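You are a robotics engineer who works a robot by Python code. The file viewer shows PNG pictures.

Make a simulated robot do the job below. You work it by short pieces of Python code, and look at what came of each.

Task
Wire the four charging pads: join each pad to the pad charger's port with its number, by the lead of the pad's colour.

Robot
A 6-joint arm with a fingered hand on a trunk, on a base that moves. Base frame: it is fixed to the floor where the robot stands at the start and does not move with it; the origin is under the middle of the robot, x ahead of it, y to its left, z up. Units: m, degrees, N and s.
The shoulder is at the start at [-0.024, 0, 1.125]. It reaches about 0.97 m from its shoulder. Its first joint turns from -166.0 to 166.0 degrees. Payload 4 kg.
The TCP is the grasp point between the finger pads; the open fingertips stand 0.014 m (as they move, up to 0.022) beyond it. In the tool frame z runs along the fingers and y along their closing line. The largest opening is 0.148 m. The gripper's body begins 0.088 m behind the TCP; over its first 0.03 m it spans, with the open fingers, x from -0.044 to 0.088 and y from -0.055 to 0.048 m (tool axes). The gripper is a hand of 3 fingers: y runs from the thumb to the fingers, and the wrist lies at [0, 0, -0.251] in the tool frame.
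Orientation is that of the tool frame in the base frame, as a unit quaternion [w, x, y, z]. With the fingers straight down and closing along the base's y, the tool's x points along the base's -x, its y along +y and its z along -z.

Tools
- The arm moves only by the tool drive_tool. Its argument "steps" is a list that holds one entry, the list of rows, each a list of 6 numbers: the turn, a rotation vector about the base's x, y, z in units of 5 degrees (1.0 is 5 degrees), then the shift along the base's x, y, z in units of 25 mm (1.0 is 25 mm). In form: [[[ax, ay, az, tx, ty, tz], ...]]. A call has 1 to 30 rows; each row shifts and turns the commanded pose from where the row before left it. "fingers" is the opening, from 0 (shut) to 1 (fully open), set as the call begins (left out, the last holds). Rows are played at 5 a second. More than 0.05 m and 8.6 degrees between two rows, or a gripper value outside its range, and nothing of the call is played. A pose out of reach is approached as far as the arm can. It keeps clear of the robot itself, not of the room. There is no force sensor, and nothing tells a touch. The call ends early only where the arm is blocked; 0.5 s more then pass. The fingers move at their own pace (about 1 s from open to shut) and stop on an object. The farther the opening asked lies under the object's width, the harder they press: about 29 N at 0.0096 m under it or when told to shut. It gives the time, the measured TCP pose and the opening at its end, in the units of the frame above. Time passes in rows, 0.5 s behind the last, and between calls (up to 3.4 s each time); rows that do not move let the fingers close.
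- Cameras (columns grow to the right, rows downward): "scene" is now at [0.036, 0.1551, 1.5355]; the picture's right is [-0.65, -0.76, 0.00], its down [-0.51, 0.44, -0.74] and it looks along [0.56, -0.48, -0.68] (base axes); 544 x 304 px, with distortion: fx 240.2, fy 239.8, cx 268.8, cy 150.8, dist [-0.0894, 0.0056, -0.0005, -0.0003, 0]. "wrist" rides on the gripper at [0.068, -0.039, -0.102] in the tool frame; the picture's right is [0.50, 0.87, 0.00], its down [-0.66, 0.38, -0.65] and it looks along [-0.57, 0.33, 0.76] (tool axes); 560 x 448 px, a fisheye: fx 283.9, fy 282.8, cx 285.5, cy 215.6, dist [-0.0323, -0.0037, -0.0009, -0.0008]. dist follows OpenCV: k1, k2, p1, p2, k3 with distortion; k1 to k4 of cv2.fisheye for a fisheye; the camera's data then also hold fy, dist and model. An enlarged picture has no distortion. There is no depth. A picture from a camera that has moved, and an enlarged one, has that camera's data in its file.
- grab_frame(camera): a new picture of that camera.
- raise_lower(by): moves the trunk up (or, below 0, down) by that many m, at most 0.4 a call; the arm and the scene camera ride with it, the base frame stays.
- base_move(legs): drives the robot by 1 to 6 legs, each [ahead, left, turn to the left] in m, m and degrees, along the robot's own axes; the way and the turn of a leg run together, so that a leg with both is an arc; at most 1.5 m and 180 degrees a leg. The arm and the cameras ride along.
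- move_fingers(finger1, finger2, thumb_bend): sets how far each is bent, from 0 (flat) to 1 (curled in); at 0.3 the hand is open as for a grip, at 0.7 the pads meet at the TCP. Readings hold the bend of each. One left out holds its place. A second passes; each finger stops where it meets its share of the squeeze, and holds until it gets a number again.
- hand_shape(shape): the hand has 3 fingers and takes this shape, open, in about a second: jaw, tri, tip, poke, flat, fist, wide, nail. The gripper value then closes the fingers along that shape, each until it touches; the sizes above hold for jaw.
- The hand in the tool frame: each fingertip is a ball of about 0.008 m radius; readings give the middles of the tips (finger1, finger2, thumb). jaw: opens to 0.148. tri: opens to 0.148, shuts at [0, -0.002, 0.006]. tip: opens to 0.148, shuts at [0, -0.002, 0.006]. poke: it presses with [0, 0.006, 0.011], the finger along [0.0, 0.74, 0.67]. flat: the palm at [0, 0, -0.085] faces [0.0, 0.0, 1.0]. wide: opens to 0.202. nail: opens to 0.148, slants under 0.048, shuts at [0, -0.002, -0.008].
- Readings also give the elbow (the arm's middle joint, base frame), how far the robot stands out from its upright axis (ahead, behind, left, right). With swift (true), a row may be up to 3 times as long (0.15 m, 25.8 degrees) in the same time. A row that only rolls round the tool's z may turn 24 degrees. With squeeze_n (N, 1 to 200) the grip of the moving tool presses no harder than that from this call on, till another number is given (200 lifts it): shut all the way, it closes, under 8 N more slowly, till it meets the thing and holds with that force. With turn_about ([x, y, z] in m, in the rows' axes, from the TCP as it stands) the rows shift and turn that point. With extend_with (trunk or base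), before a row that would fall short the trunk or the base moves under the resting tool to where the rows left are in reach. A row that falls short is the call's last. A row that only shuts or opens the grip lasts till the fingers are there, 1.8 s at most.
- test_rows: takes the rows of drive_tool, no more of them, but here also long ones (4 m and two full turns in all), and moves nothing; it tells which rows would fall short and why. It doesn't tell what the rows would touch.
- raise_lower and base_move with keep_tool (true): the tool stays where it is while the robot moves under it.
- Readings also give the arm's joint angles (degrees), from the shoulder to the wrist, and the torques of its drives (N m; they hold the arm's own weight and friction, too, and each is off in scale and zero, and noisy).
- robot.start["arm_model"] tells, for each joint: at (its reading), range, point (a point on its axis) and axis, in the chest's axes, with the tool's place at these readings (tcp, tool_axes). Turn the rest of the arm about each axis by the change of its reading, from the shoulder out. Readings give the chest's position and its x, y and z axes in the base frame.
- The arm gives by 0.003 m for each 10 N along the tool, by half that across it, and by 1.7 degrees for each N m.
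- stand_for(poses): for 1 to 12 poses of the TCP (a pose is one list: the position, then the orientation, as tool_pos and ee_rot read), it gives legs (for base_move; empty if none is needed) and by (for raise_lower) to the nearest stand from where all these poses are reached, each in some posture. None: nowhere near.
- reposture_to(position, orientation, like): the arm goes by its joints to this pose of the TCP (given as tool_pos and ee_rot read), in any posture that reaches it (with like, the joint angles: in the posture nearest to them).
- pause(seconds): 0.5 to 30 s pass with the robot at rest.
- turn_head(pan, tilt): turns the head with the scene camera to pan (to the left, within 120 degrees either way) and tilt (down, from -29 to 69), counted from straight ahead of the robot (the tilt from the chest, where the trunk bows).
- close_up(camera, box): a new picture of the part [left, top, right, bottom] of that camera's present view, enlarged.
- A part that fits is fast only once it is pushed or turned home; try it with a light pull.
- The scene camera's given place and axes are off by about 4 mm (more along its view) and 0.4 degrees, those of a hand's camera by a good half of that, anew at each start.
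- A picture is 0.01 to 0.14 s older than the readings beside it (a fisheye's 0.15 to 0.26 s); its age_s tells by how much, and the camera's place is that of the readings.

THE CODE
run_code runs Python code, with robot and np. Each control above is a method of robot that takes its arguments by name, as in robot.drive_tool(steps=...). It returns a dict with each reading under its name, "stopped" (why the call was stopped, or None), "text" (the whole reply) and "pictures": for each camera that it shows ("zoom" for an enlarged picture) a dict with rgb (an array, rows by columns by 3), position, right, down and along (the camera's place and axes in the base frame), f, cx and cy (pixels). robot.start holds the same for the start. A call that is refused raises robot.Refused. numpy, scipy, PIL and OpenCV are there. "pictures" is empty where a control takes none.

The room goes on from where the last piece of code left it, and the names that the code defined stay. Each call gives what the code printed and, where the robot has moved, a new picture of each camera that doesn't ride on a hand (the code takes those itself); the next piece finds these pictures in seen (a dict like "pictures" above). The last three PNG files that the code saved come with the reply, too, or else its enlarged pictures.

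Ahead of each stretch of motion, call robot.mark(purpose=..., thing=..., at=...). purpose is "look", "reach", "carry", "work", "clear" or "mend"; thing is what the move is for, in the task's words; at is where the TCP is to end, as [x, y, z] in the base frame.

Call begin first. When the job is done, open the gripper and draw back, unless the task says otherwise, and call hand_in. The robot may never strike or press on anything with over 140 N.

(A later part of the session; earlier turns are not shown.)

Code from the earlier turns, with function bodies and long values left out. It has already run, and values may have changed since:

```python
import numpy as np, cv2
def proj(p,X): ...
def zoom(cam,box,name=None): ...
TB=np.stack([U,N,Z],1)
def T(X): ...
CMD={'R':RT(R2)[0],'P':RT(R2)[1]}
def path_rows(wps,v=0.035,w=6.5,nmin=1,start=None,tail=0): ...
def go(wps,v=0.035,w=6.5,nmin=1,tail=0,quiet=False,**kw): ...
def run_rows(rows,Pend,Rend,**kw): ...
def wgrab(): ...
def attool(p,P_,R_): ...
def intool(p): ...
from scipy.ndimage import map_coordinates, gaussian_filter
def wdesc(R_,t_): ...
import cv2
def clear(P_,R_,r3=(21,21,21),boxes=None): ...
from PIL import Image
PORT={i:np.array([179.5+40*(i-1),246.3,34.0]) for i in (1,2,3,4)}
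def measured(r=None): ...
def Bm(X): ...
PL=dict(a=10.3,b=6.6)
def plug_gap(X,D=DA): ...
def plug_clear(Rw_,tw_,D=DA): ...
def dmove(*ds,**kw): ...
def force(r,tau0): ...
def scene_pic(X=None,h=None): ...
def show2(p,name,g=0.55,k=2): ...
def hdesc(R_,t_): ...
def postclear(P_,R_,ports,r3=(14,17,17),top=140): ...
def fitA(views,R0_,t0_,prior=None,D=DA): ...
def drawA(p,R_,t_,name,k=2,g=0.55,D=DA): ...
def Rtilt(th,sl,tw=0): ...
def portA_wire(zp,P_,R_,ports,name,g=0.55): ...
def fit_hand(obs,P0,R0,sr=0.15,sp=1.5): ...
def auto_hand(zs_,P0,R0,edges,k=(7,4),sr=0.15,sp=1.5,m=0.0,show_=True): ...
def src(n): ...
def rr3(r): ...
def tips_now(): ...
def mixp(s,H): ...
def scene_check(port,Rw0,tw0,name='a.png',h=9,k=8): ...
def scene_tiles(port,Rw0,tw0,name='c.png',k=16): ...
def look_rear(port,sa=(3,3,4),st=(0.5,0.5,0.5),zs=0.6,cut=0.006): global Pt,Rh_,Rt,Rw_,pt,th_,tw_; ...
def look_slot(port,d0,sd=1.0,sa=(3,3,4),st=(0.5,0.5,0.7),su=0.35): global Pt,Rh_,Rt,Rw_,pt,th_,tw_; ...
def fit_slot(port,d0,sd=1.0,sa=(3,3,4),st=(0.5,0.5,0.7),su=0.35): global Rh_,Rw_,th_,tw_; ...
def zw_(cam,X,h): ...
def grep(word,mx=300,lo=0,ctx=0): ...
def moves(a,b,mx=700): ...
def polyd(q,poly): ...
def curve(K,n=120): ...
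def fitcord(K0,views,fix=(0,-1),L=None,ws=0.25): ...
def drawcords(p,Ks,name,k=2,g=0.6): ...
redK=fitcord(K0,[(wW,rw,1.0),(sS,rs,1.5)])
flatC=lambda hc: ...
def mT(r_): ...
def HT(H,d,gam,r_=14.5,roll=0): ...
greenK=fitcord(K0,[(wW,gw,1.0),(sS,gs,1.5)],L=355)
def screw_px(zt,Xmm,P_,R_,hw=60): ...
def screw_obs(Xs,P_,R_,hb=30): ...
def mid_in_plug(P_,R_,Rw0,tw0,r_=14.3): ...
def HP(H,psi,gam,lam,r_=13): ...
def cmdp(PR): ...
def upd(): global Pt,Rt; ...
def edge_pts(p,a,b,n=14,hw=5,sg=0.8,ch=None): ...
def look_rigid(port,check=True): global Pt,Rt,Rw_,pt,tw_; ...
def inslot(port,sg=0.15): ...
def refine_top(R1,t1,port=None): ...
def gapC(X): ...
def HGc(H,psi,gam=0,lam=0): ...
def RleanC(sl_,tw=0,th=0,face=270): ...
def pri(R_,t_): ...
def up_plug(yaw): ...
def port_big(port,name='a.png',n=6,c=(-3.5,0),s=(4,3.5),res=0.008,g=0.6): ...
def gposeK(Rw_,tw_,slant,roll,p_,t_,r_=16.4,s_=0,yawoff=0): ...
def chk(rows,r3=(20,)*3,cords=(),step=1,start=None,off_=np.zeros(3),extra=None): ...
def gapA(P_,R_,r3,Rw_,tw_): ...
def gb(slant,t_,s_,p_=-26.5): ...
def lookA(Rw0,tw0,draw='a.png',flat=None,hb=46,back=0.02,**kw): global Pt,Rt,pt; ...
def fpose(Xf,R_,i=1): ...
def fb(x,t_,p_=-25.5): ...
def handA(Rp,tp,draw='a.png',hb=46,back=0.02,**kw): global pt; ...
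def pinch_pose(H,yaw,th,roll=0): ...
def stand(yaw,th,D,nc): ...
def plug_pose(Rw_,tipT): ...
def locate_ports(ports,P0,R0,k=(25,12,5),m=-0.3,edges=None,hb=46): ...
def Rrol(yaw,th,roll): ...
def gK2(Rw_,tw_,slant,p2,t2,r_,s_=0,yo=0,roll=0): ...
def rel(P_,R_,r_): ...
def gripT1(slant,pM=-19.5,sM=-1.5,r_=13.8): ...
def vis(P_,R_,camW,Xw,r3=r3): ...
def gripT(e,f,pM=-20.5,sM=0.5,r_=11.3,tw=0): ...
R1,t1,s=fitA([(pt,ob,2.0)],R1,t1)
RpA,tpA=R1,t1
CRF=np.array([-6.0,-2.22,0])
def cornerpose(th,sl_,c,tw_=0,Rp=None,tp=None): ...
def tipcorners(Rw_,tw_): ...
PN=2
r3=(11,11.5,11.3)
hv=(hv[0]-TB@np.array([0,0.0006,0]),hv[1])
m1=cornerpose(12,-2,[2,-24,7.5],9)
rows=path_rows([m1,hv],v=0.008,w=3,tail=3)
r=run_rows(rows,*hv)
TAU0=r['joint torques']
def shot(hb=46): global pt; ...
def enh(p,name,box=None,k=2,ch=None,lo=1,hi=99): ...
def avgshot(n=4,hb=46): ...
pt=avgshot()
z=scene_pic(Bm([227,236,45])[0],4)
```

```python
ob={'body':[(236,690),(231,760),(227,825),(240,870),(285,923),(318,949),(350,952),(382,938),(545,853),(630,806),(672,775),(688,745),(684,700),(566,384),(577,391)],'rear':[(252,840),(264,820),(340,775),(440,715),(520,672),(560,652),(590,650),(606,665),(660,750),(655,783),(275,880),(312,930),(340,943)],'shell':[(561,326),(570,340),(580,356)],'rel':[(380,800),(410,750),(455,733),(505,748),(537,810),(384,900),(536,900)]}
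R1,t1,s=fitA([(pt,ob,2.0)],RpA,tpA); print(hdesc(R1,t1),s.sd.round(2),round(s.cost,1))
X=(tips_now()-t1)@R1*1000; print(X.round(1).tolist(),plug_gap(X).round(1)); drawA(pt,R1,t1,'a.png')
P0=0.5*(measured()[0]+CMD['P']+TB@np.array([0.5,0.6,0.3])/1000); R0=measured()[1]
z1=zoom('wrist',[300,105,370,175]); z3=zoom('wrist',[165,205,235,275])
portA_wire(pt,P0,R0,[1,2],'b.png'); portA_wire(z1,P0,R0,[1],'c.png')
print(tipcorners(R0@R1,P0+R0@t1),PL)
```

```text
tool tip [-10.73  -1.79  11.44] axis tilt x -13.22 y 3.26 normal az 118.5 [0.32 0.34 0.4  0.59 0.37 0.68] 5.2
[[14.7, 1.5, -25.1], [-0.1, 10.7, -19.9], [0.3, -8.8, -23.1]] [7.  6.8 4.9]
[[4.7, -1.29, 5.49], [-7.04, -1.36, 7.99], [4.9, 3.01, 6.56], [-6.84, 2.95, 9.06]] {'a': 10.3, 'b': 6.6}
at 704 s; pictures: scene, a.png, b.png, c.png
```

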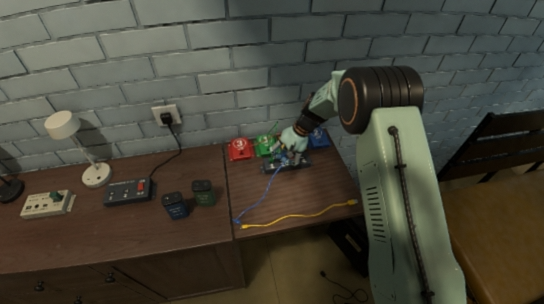

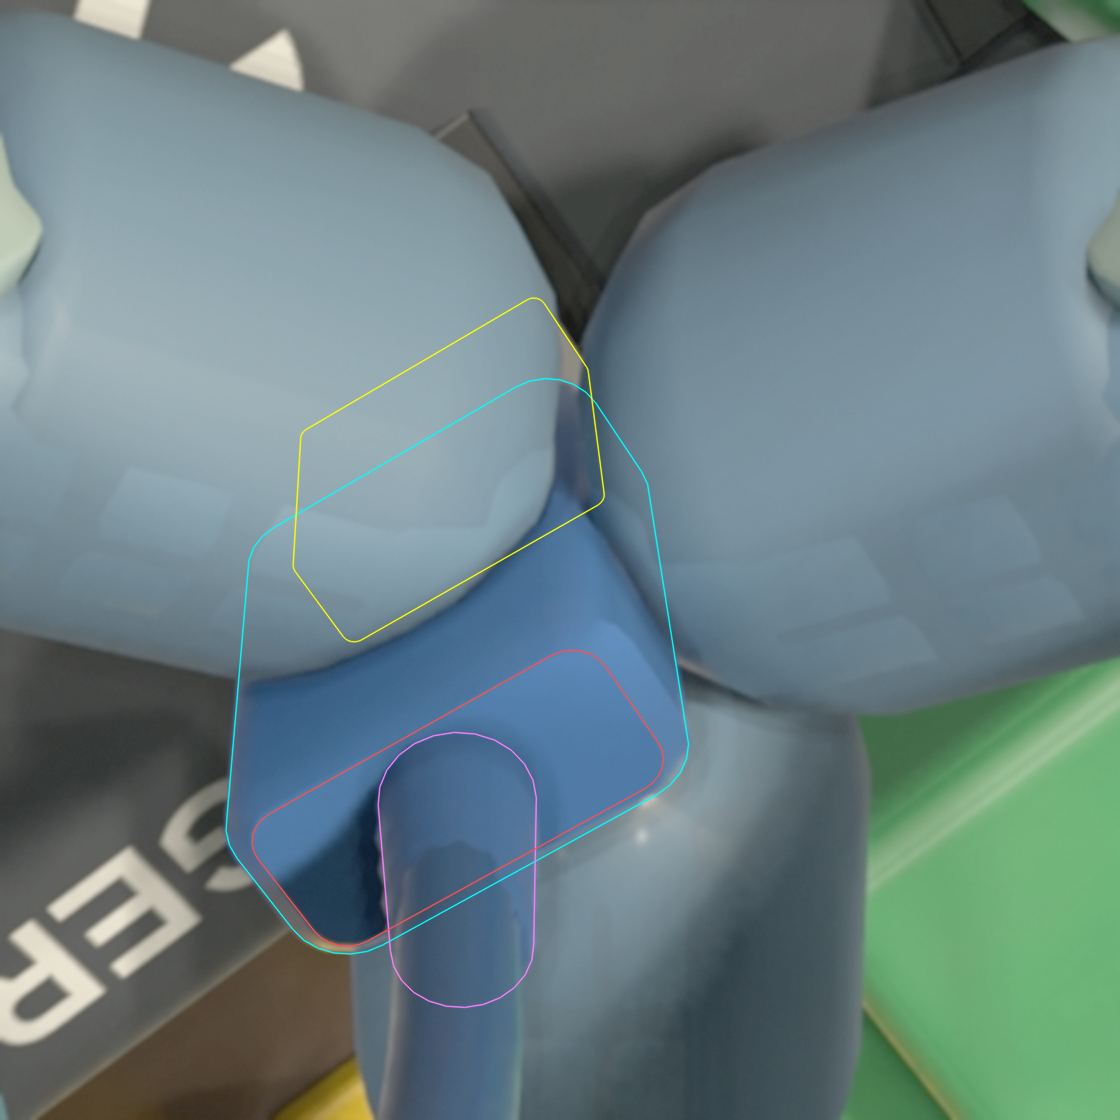

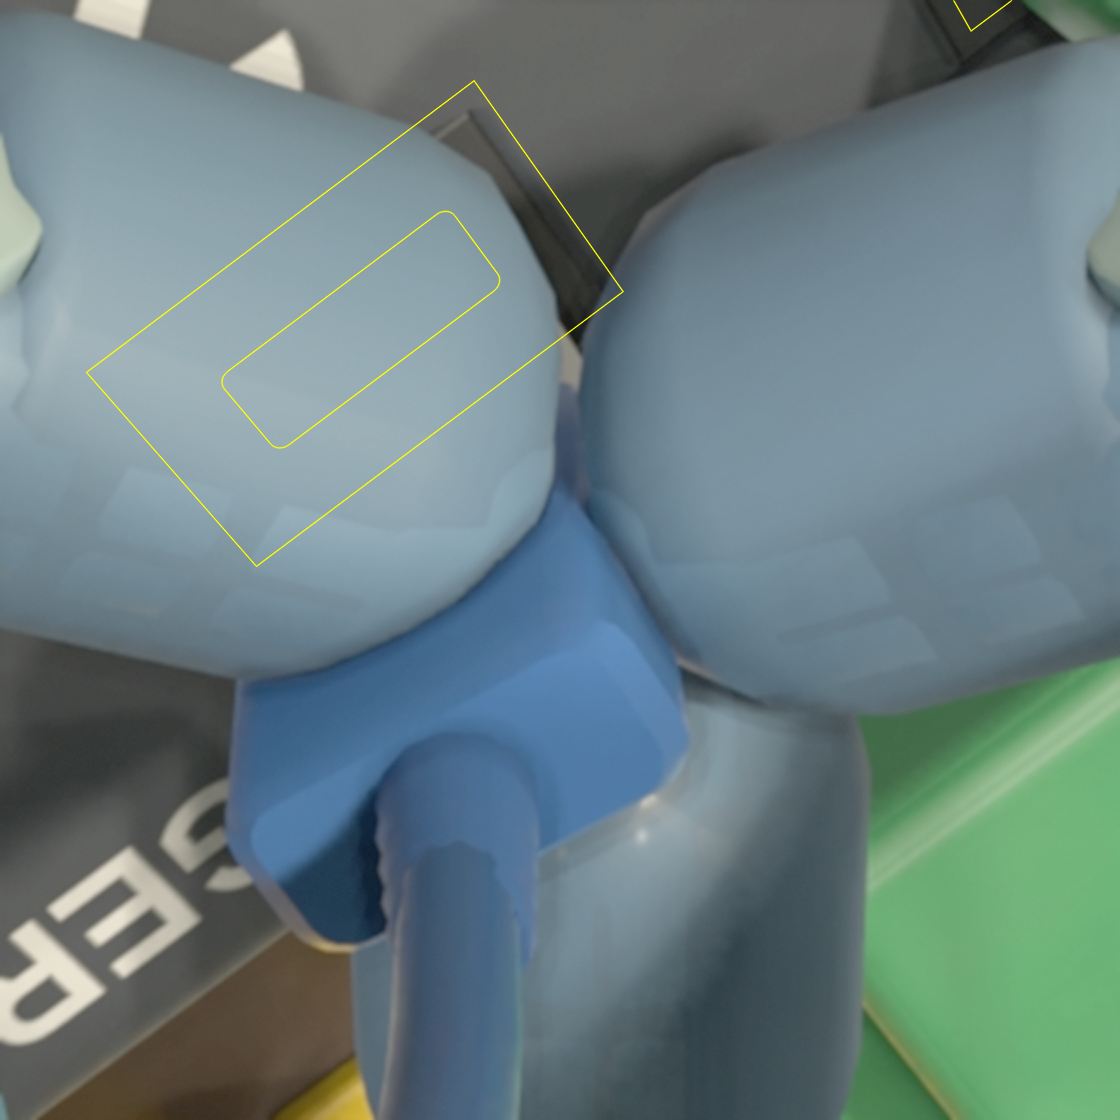

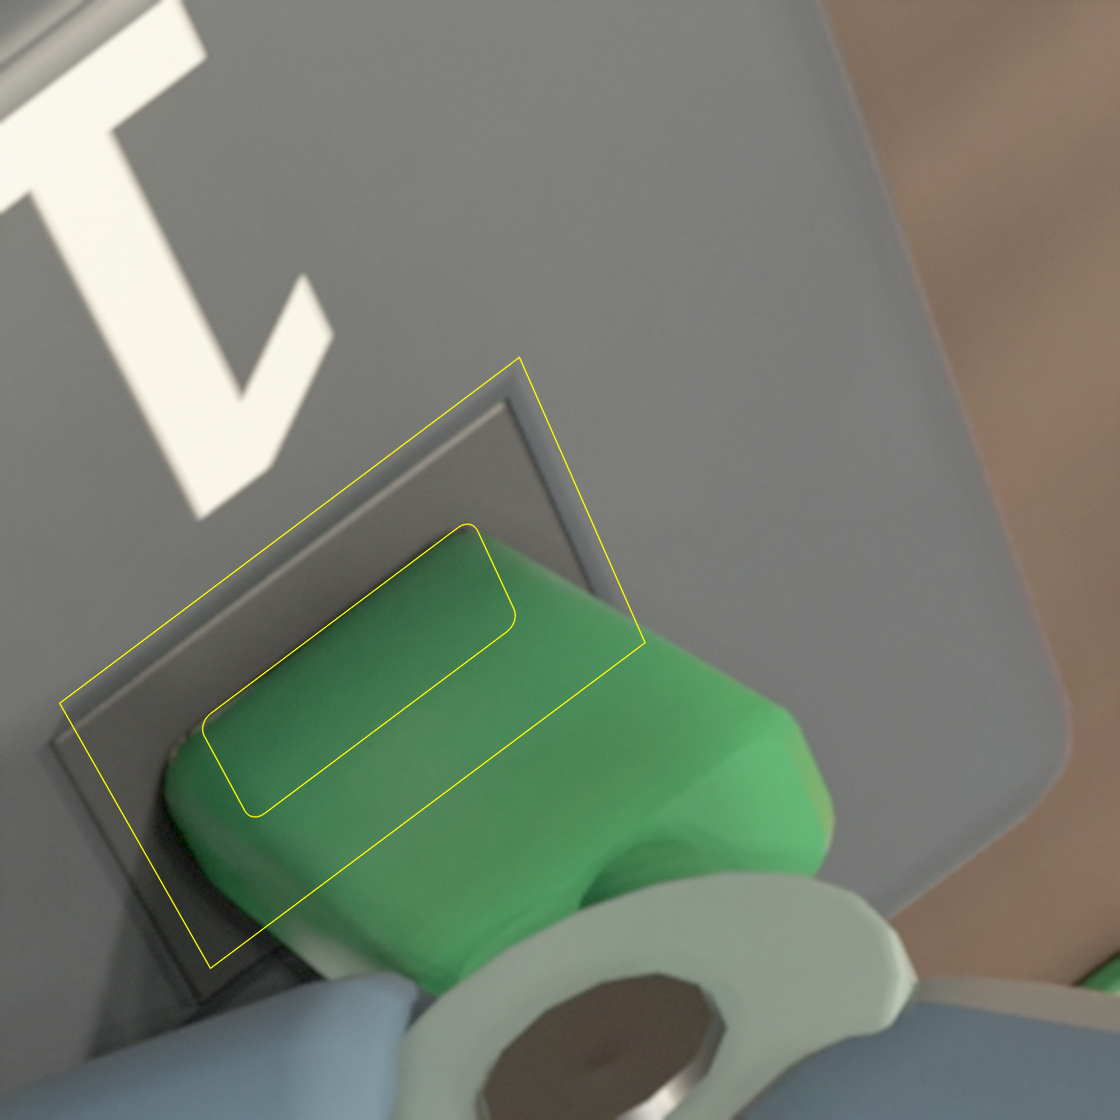

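```python
RpA,tpA=R1,t1
Pt,Rt=fit_hand([(pt,2,{'L':[(473,114),(520,180),(590,277)],'N':[(465,113),(437,133)]}),(pt,1,{'R':[(923,2),(958,62)],'F':[(967,69),(1025,28)]}),(z1,1,{'N':[(60,739),(280,571),(498,403)],'L':[(509,403),(551,497),(594,590)],'R':[(55,750),(130,880),(197,995)],'F':[(210,998),(270,953)]})],P0,R0)
print(tipcorners(Rt@RpA,Pt+Rt@tpA),wdesc(Rt@RpA,Pt+Rt@tpA))
Pa,Ra=auto_hand([(pt,[1,2]),(z1,[1])],Pt,Rt,lambda i,X:(X[:,1]<2)|(X[:,0]>9.5),k=(7,4),m=-0.3)
print(tipcorners(Ra@RpA,Pa+Ra@tpA),((Pa-measured()[0])@TB*1000).round(2))
portA_wire(z3,Pa,Ra,[3],'b.png'); portA_wire(pt,Pa,Ra,[1,2],'a.png')
drawA(z,Ra@RpA,Pa+Ra@tpA,'c.png')
```

```text
true-cmd [ 0.55 -0.55  1.24] rot [-0.06 -0.02  0.07] sd [0.1  0.23 0.35] res [-0.6 -0.6 -0.9 -0.8 -1.1  2.   1.8  3.6  4.5  0.7 -0.2 -1.4  0.1  0.1
 -0.4  0.2  0.1 -0.2 -0.  -0.1]
[[3.78, -2.54, 5.77], [-7.96, -2.62, 8.26], [3.97, 1.76, 6.83], [-7.76, 1.68, 9.33]] tip [217.51 245.87  41.55] axis [-0.204  0.244 -0.948] (yaw 129.9) top [0.044 0.97  0.24 ]
true-cmd [ 0.55 -0.25  1.15] rot [-0.    0.16 -0.18] sd [0.08 0.14 0.22] n [2, 10, 41] rms 0.32
[[3.75, -2.27, 5.64], [-7.98, -2.32, 8.17], [3.96, 2.03, 6.7], [-7.77, 1.99, 9.24]] [-1.88 -1.04 -0.49]
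at 704 s; pictures: b.png, a.png, c.png
```

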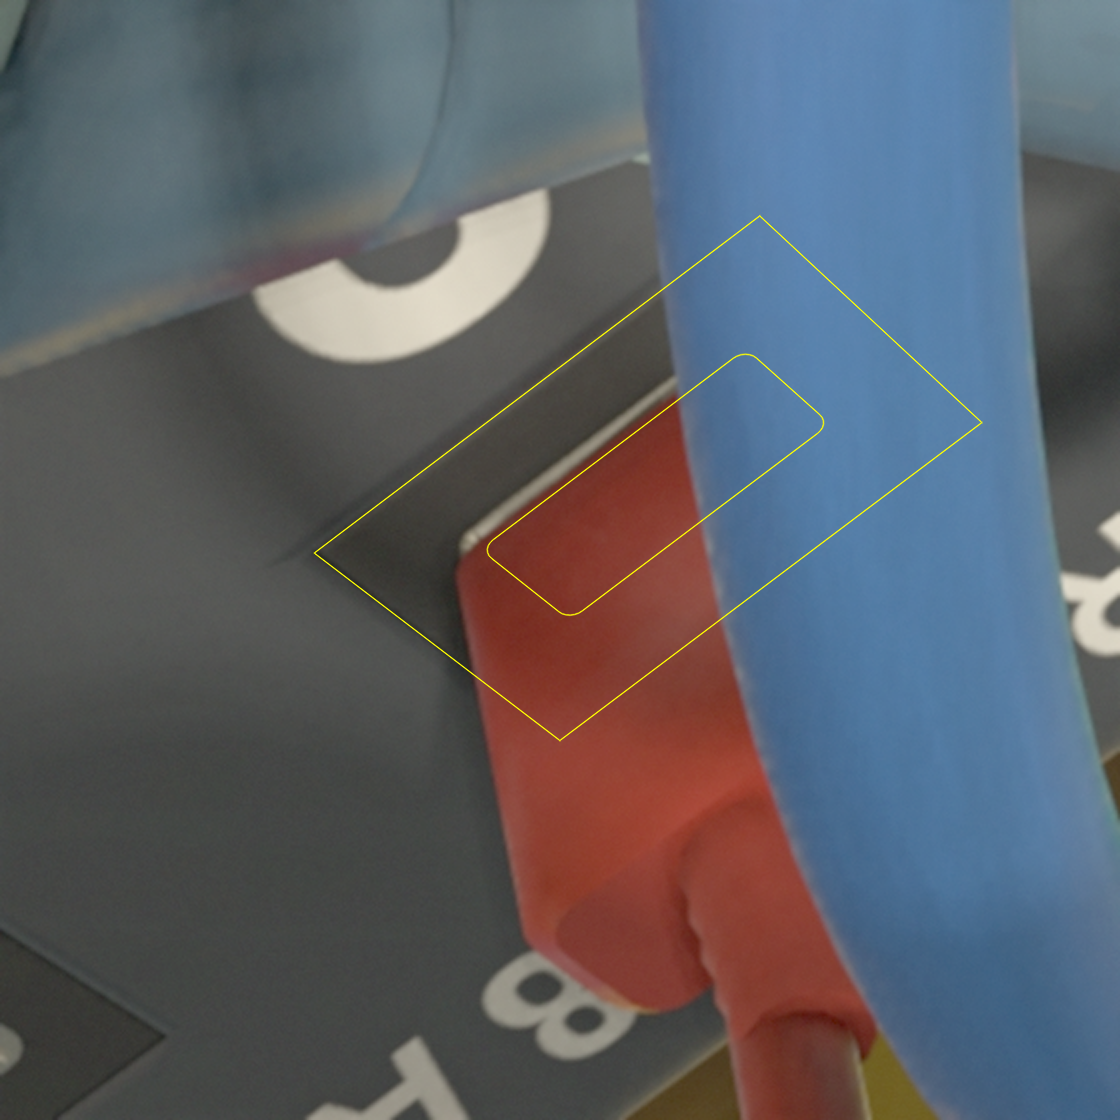

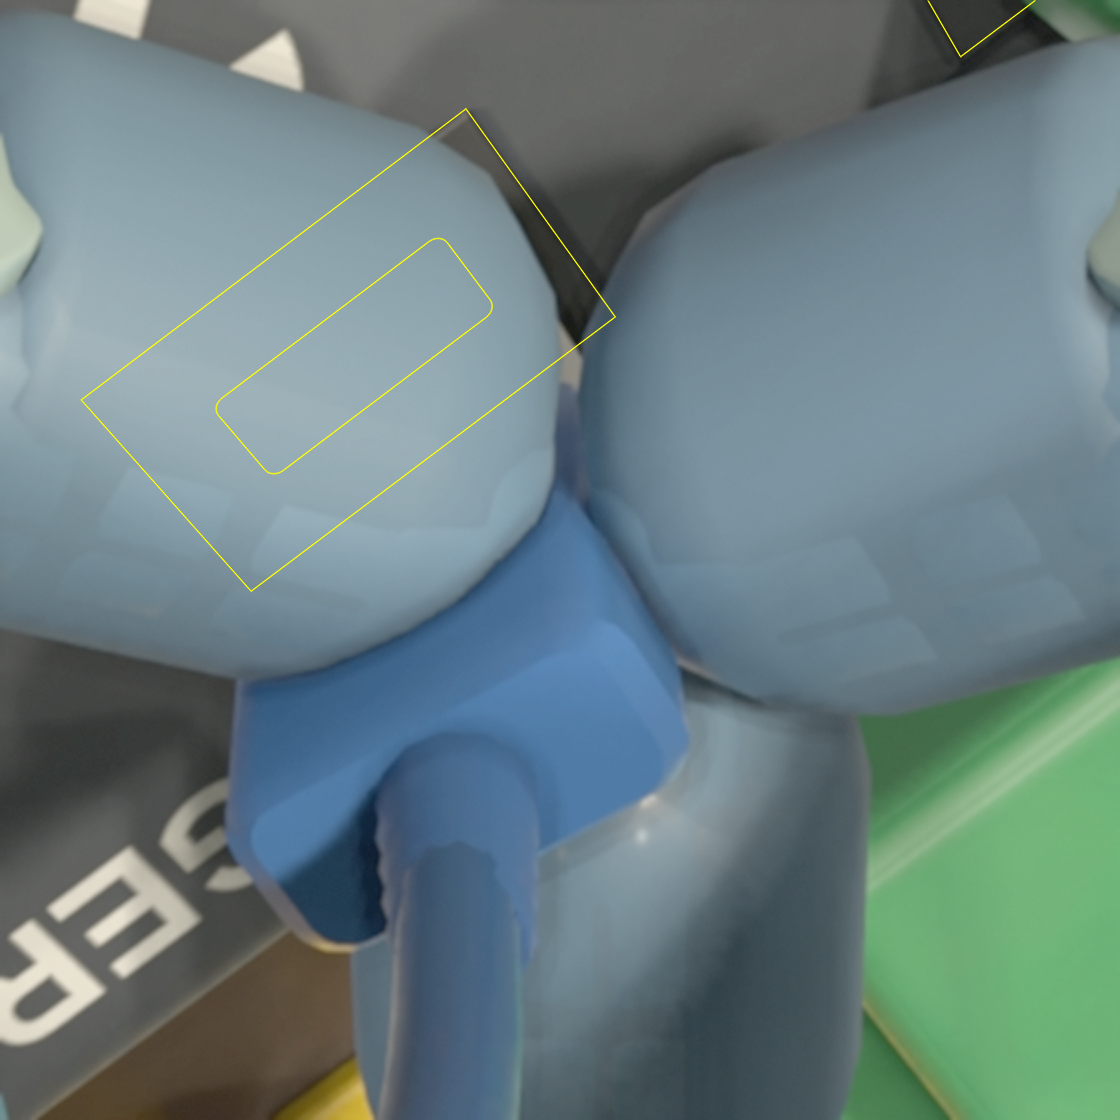

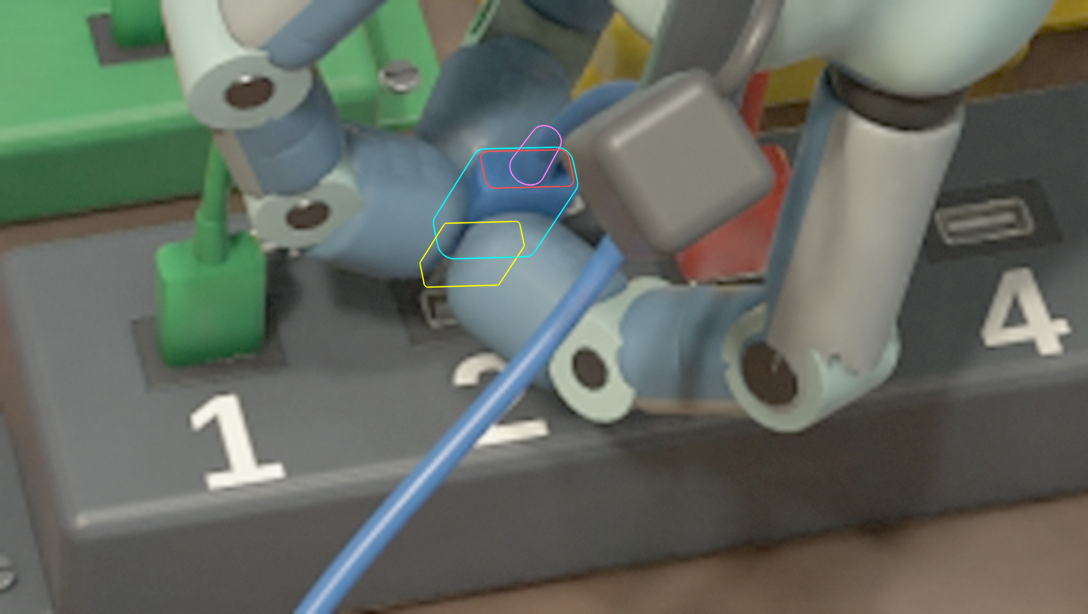

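```python
Pt,Rt=0.5*(Pt+Pa),Ra
def cmd_for(Pg_,Rg_): return CMD['P']+(Pg_-Pt),(Rg_@Rt.T)@CMD['R']
g=cmd_for(*cornerpose(15,-10,[5.0,-1.3,1.5]))
r=go([g],v=0.003,w=2,tail=3); print(rr3(r),(force(r,TAU0)@TB).round(1)); TAU0=r['joint torques']
def lochand(P0=None,ports=(1,2),draw=None):
    global Pt,Rt,z1
    R0=dRh@measured()[1]; P0=CMD['P']+dPh if P0 is None else P0
    q=np.clip(proj(attool(wgrab(),P0,R0),Bm(PORT[1]))[0],35,[524,412]); z1=zoom('wrist',[q[0]-35,q[1]-35,q[0]+35,q[1]+35])
    Pt,Rt=auto_hand([(pt,list(ports)),(z1,[1])],P0,R0,lambda i,X:(X[:,1]<2)|(X[:,0]>9.5),k=(16,8,4),m=-0.3)
    if draw: portA_wire(z1,Pt,Rt,[1],draw)
dRh=np.eye(3); dPh=TB@np.array([0.55,-0.4,1.2])/1000
pt=avgshot(); drawA(pt,RpA,tpA,'a.png'); lochand(draw='b.png'); print(tipcorners(Rt@RpA,Pt+Rt@tpA)); portA_wire(pt,Pt,Rt,[1,2],'c.png')
```

```text
t 705.8 tcp(T) [212.2471 243.7785  49.9   ] err mm(T) [-0.1301  1.3179  0.199 ] rot err [-0.1133  0.143  -0.4199] stopped None
 bend [0.74, 0.73, 0.62] tips [[0.0076, 0.0051, -0.0103], [-0.01, 0.0061, -0.0086], [-0.0006, -0.0108, -0.0095]] 
 q [6.0, 47.1, 0.0, 82.4, 31.7, 43.9, -59.7] tau [1.74, -23.2, 0.31, -5.75, 0.16, -0.26, -0.05]
[ 9.2 11.7 10.8] [0.2 0.6 0.7]
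true-cmd [-0.12 -0.31  1.28] rot [ 0.    0.08 -0.1 ] sd [0.05 0.12 0.17] n [3, 10, 41] rms 0.63
[[4.26, -1.21, 1.53], [-7.55, -1.2, 3.67], [4.47, 3.08, 2.66], [-7.34, 3.09, 4.8]]
at 706 s; pictures: scene, a.png, b.png, c.png
```

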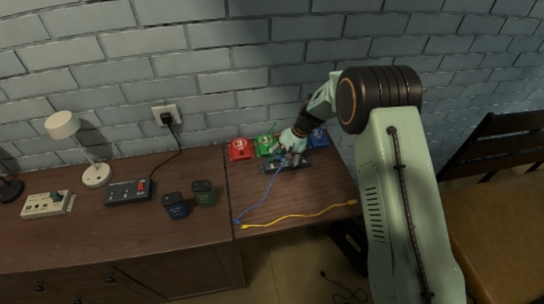

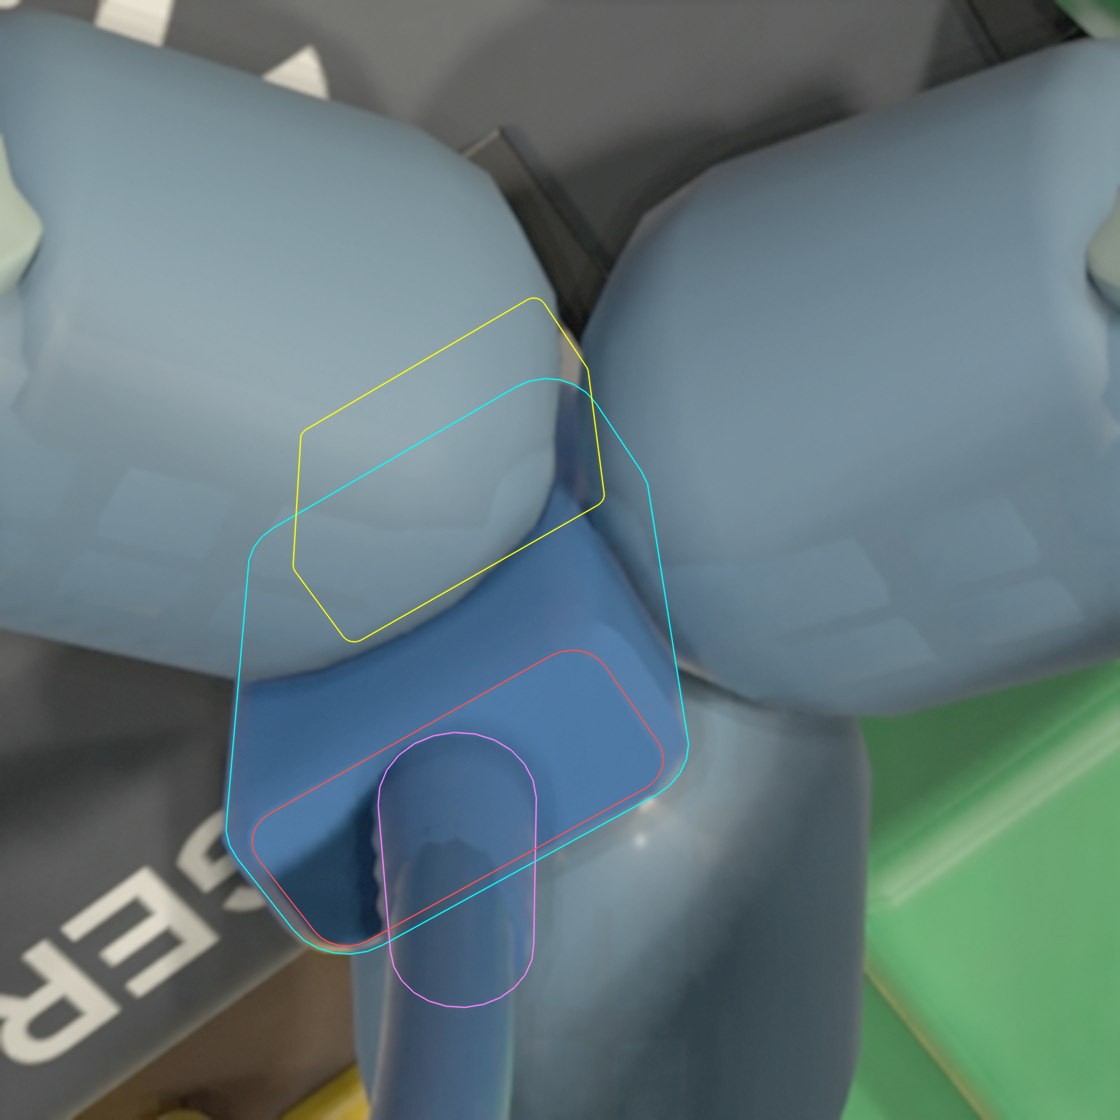

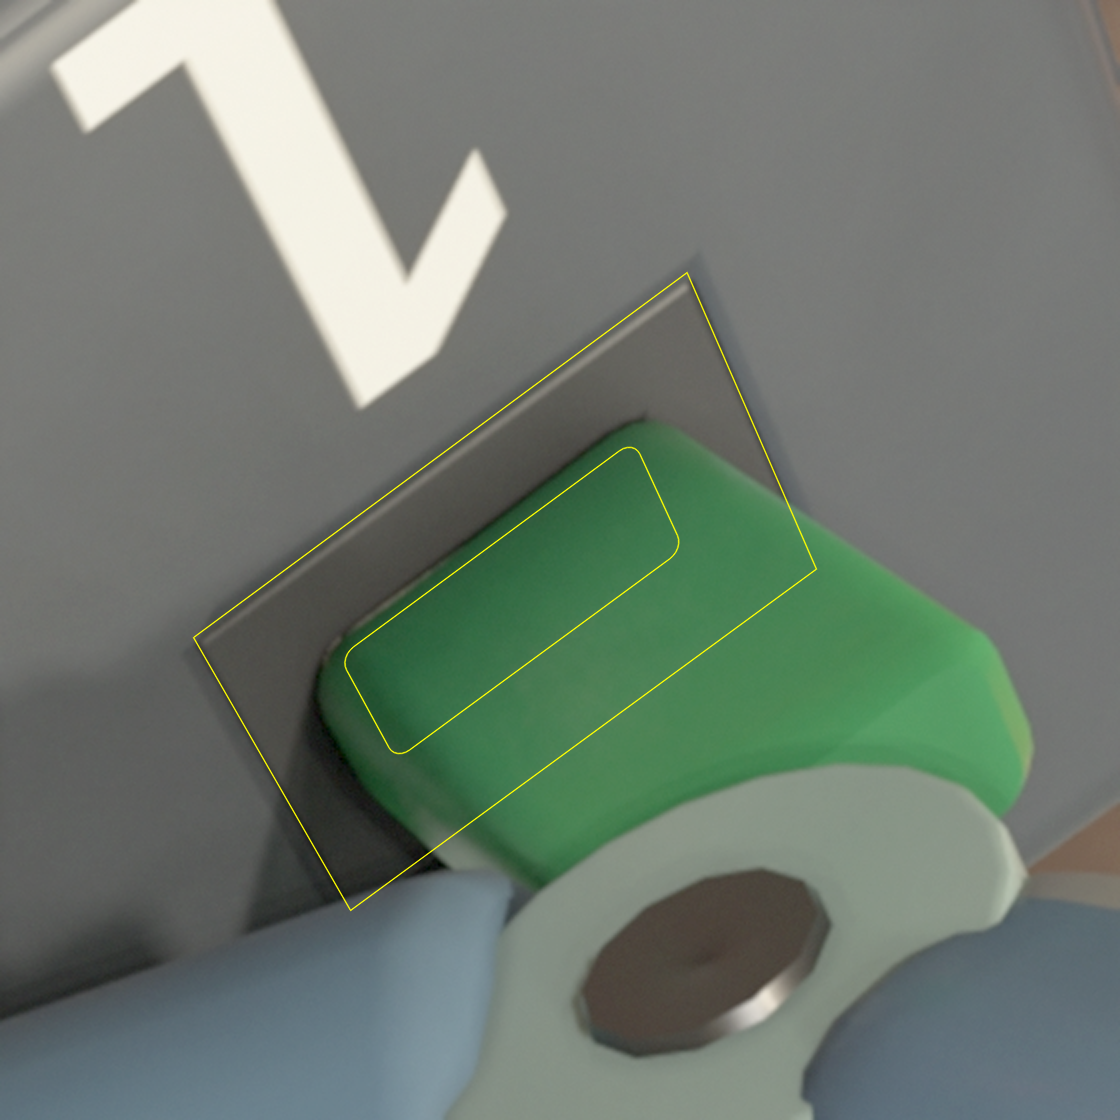

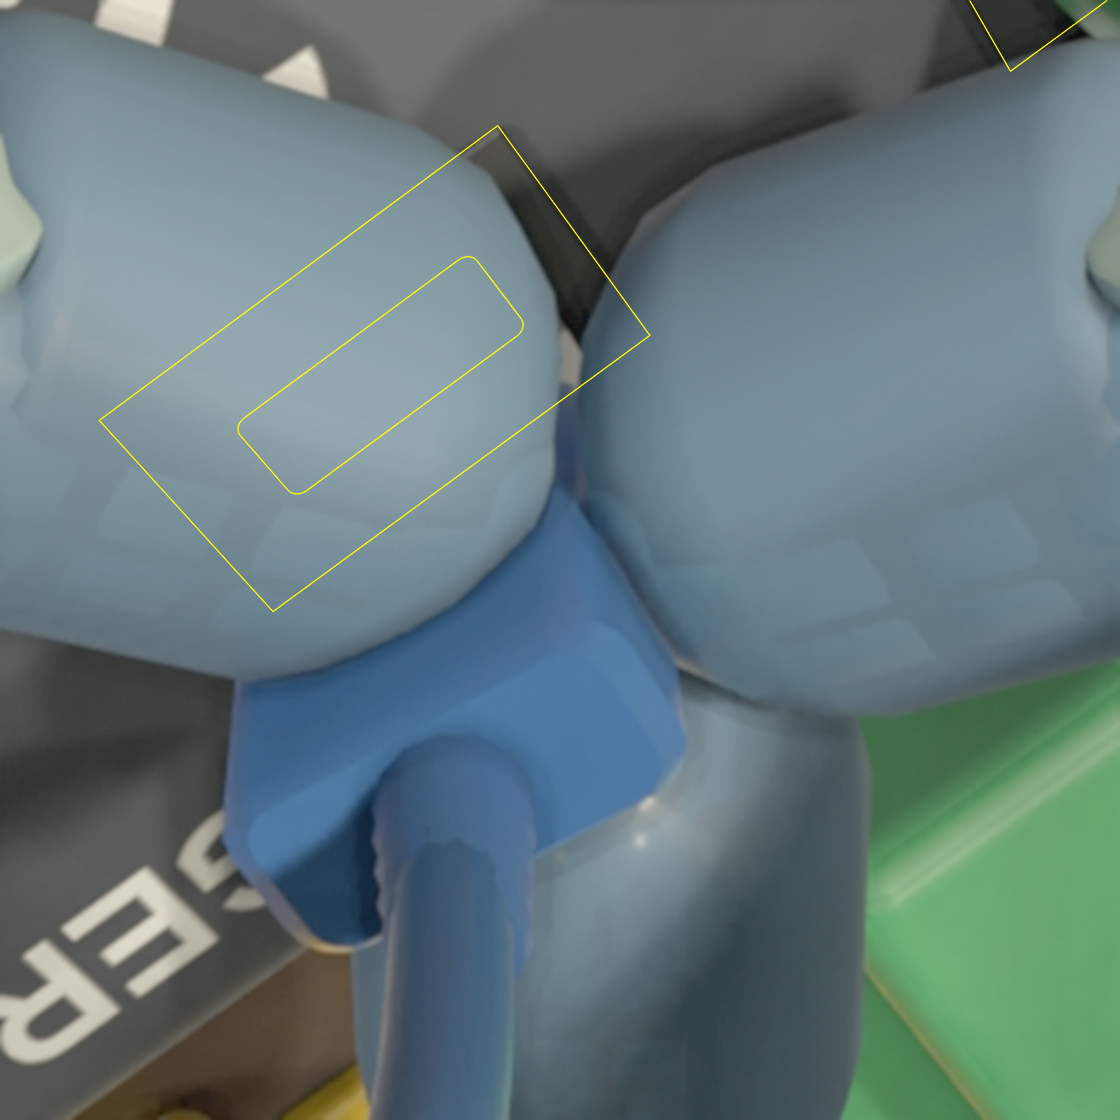

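```python
robot.mark(purpose='work',thing="blue lead's wide plug into port 2",at=[float(x) for x in Bm([219.5,246.3,40])[0]])
r=dmove([0.4,-0.1,-1.3],[0.3,-0.25,-1.2],[0.6,-0.35,-0.8],[0.4,-0.2,-0.9],tail=3); print(rr3(r),(force(r,TAU0)@TB).round(1))
dPh=TB@np.array([0,-0.3,1.3])/1000
pt=avgshot(); drawA(pt,RpA,tpA,'a.png'); lochand(draw='b.png'); print(tipcorners(Rt@RpA,Pt+Rt@tpA))
```

```text
t 707.3 tcp(T) [214.4575 242.3629  47.    ] err mm(T) [0.3803 0.8023 1.499 ] rot err [-0.1133  0.143  -0.4199] stopped None
 bend [0.75, 0.73, 0.62] tips [[0.0076, 0.0051, -0.0103], [-0.01, 0.0061, -0.0086], [-0.0006, -0.0108, -0.0095]] 
 q [6.2, 47.5, 0.0, 82.5, 31.9, 43.6, -60.2] tau [1.64, -23.14, 0.52, -5.04, 0.18, -0.09, -0.09]
[ 9.2 11.7 10.8] [-0.8  0.   0.4]
true-cmd [-0.27  0.3   1.18] rot [-0.    0.07 -0.03] sd [0.04 0.12 0.19] n [2, 7, 38] rms 0.51
[[5.81, -1.47, -2.77], [-6.0, -1.48, -0.63], [6.01, 2.81, -1.63], [-5.8, 2.81, 0.51]]
at 707 s; pictures: scene, a.png, b.png
```

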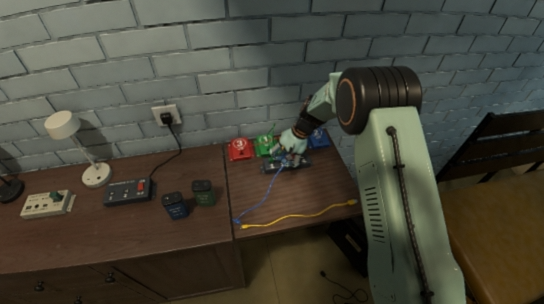

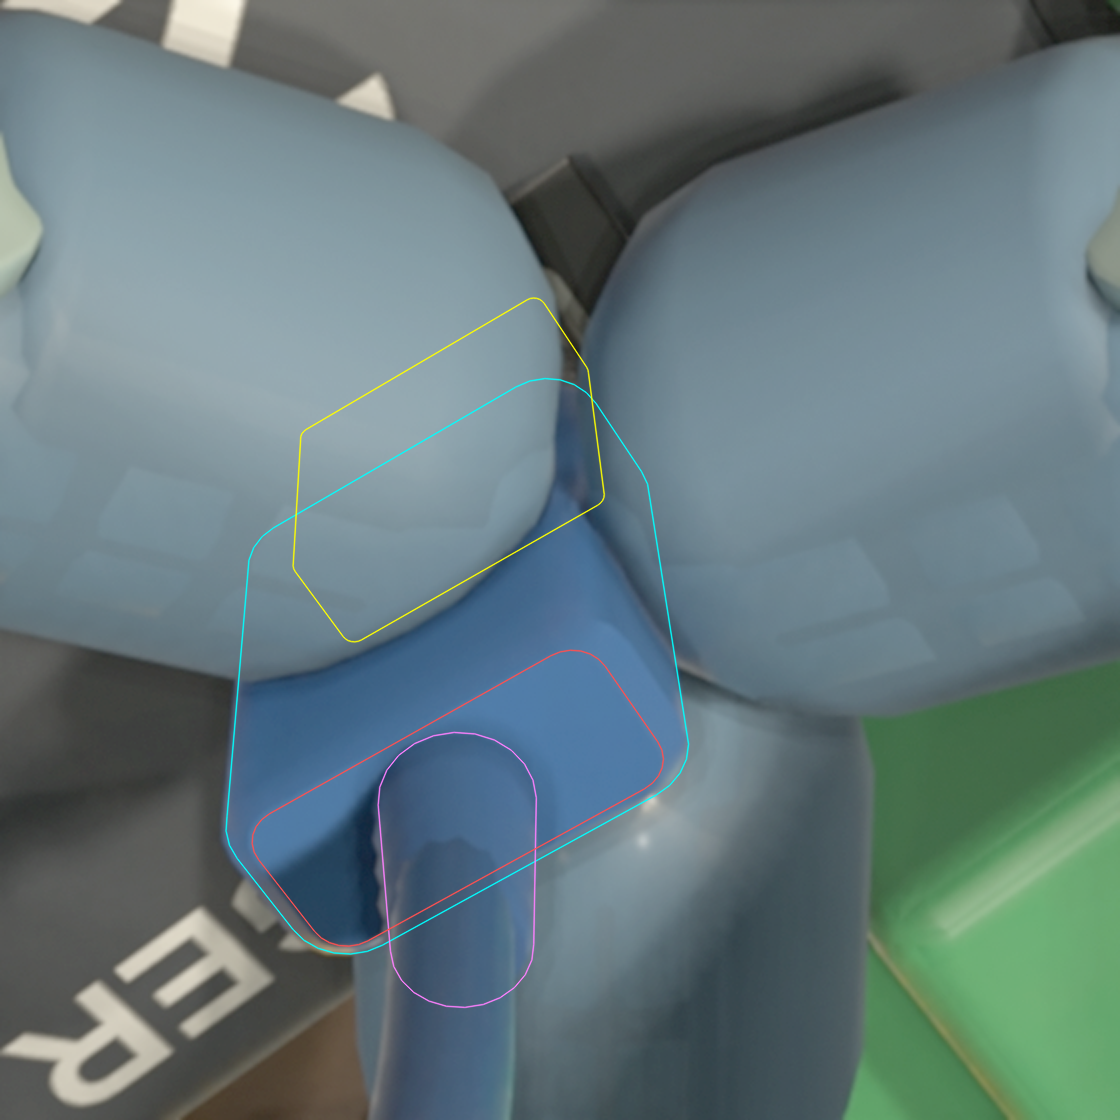

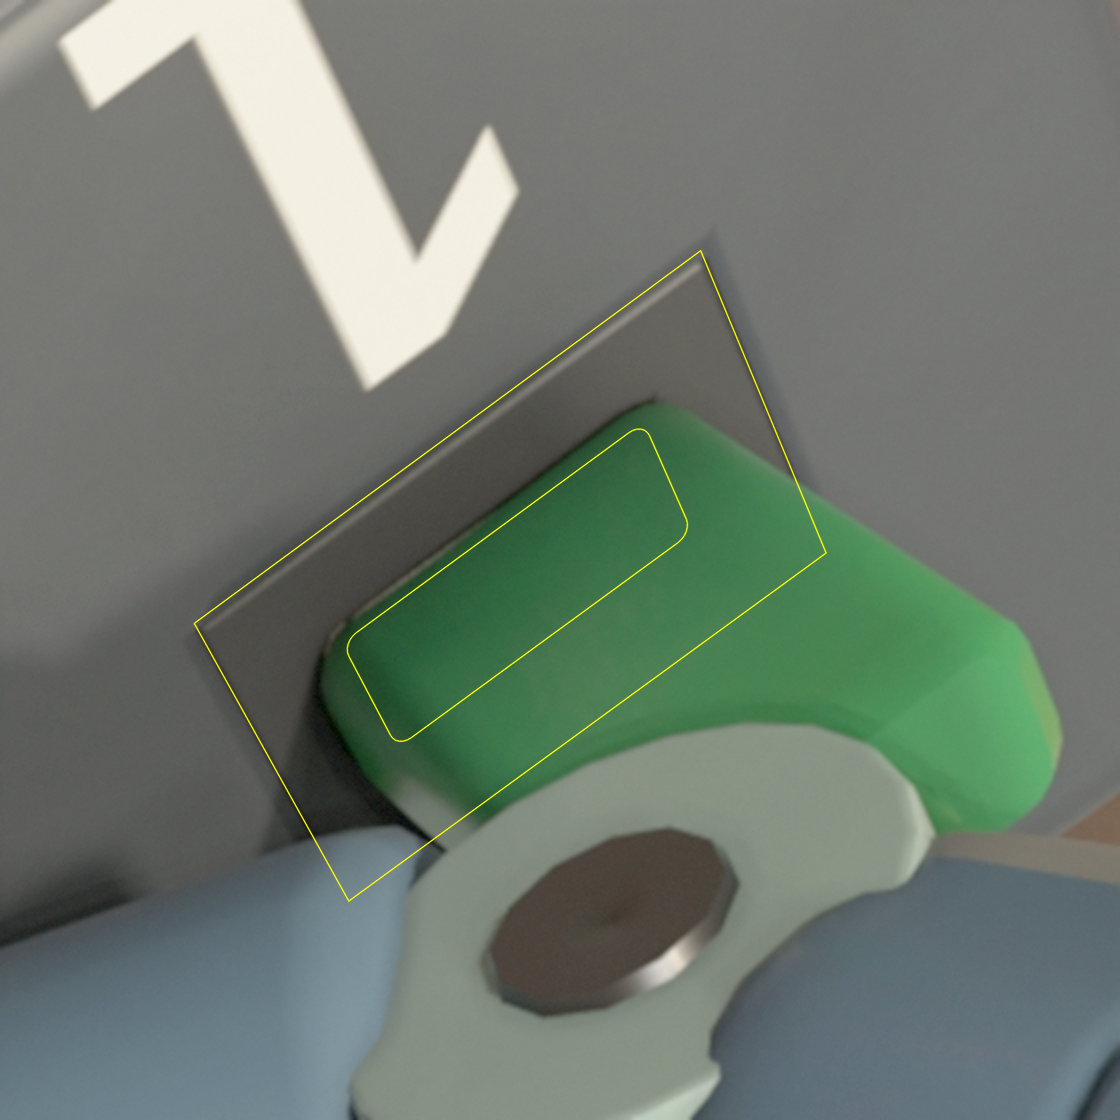

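```python
g0=cornerpose(12,-5,[5.95,-1.75,-3.7]); print(postclear(*g0,[1,3],r3,64),postclear(*g0,[1],r3,85),tipcorners(g0[1]@RpA,g0[0]+g0[1]@tpA))
r=go([cmd_for(*g0)],v=0.002,w=2,tail=3); print(rr3(r),(force(r,TAU0)@TB).round(1))
dPh=TB@np.array([-0.2,0,1.3])/1000
pt=avgshot(); drawA(pt,RpA,tpA,'a.png'); lochand(draw='b.png'); print(tipcorners(Rt@RpA,Pt+Rt@tpA)); z=scene_pic(Bm([215,240,45])[0],6); show2(z,'c.png',0.6,2)
```

```text
{1: (2, -3), 3: (16, 22)} {1: (2, -5)} [[5.95, -1.75, -3.7], [-6.0, -1.75, -2.65], [6.03, 2.59, -2.78], [-5.92, 2.59, -1.73]]
t 709.1 tcp(T) [214.3644 243.6939  45.1   ] err mm(T) [1.5046 1.696  1.5121] rot err [ 0.1964  0.0081 -0.271 ] stopped None
 bend [0.75, 0.73, 0.62] tips [[0.0069, 0.0039, -0.0102], [-0.0096, 0.0075, -0.0088], [-0.0003, -0.0091, -0.0078]] 
 q [3.9, 48.1, 0.0, 79.6, 21.9, 45.1, -50.2] tau [1.22, -22.53, 0.23, -4.95, 0.08, -0.26, -0.02]
[ 7.9 12.2  9.1] [-0.2  0.5  2.2]
true-cmd [0.37 0.06 1.89] rot [ 0.01  0.11 -0.19] sd [0.05 0.15 0.21] n [1, 3, 34] rms 0.49
[[6.6, -1.93, -2.96], [-5.35, -1.93, -1.93], [6.68, 2.41, -2.02], [-5.27, 2.41, -0.99]]
at 709 s; pictures: scene, a.png, b.png, c.png
```

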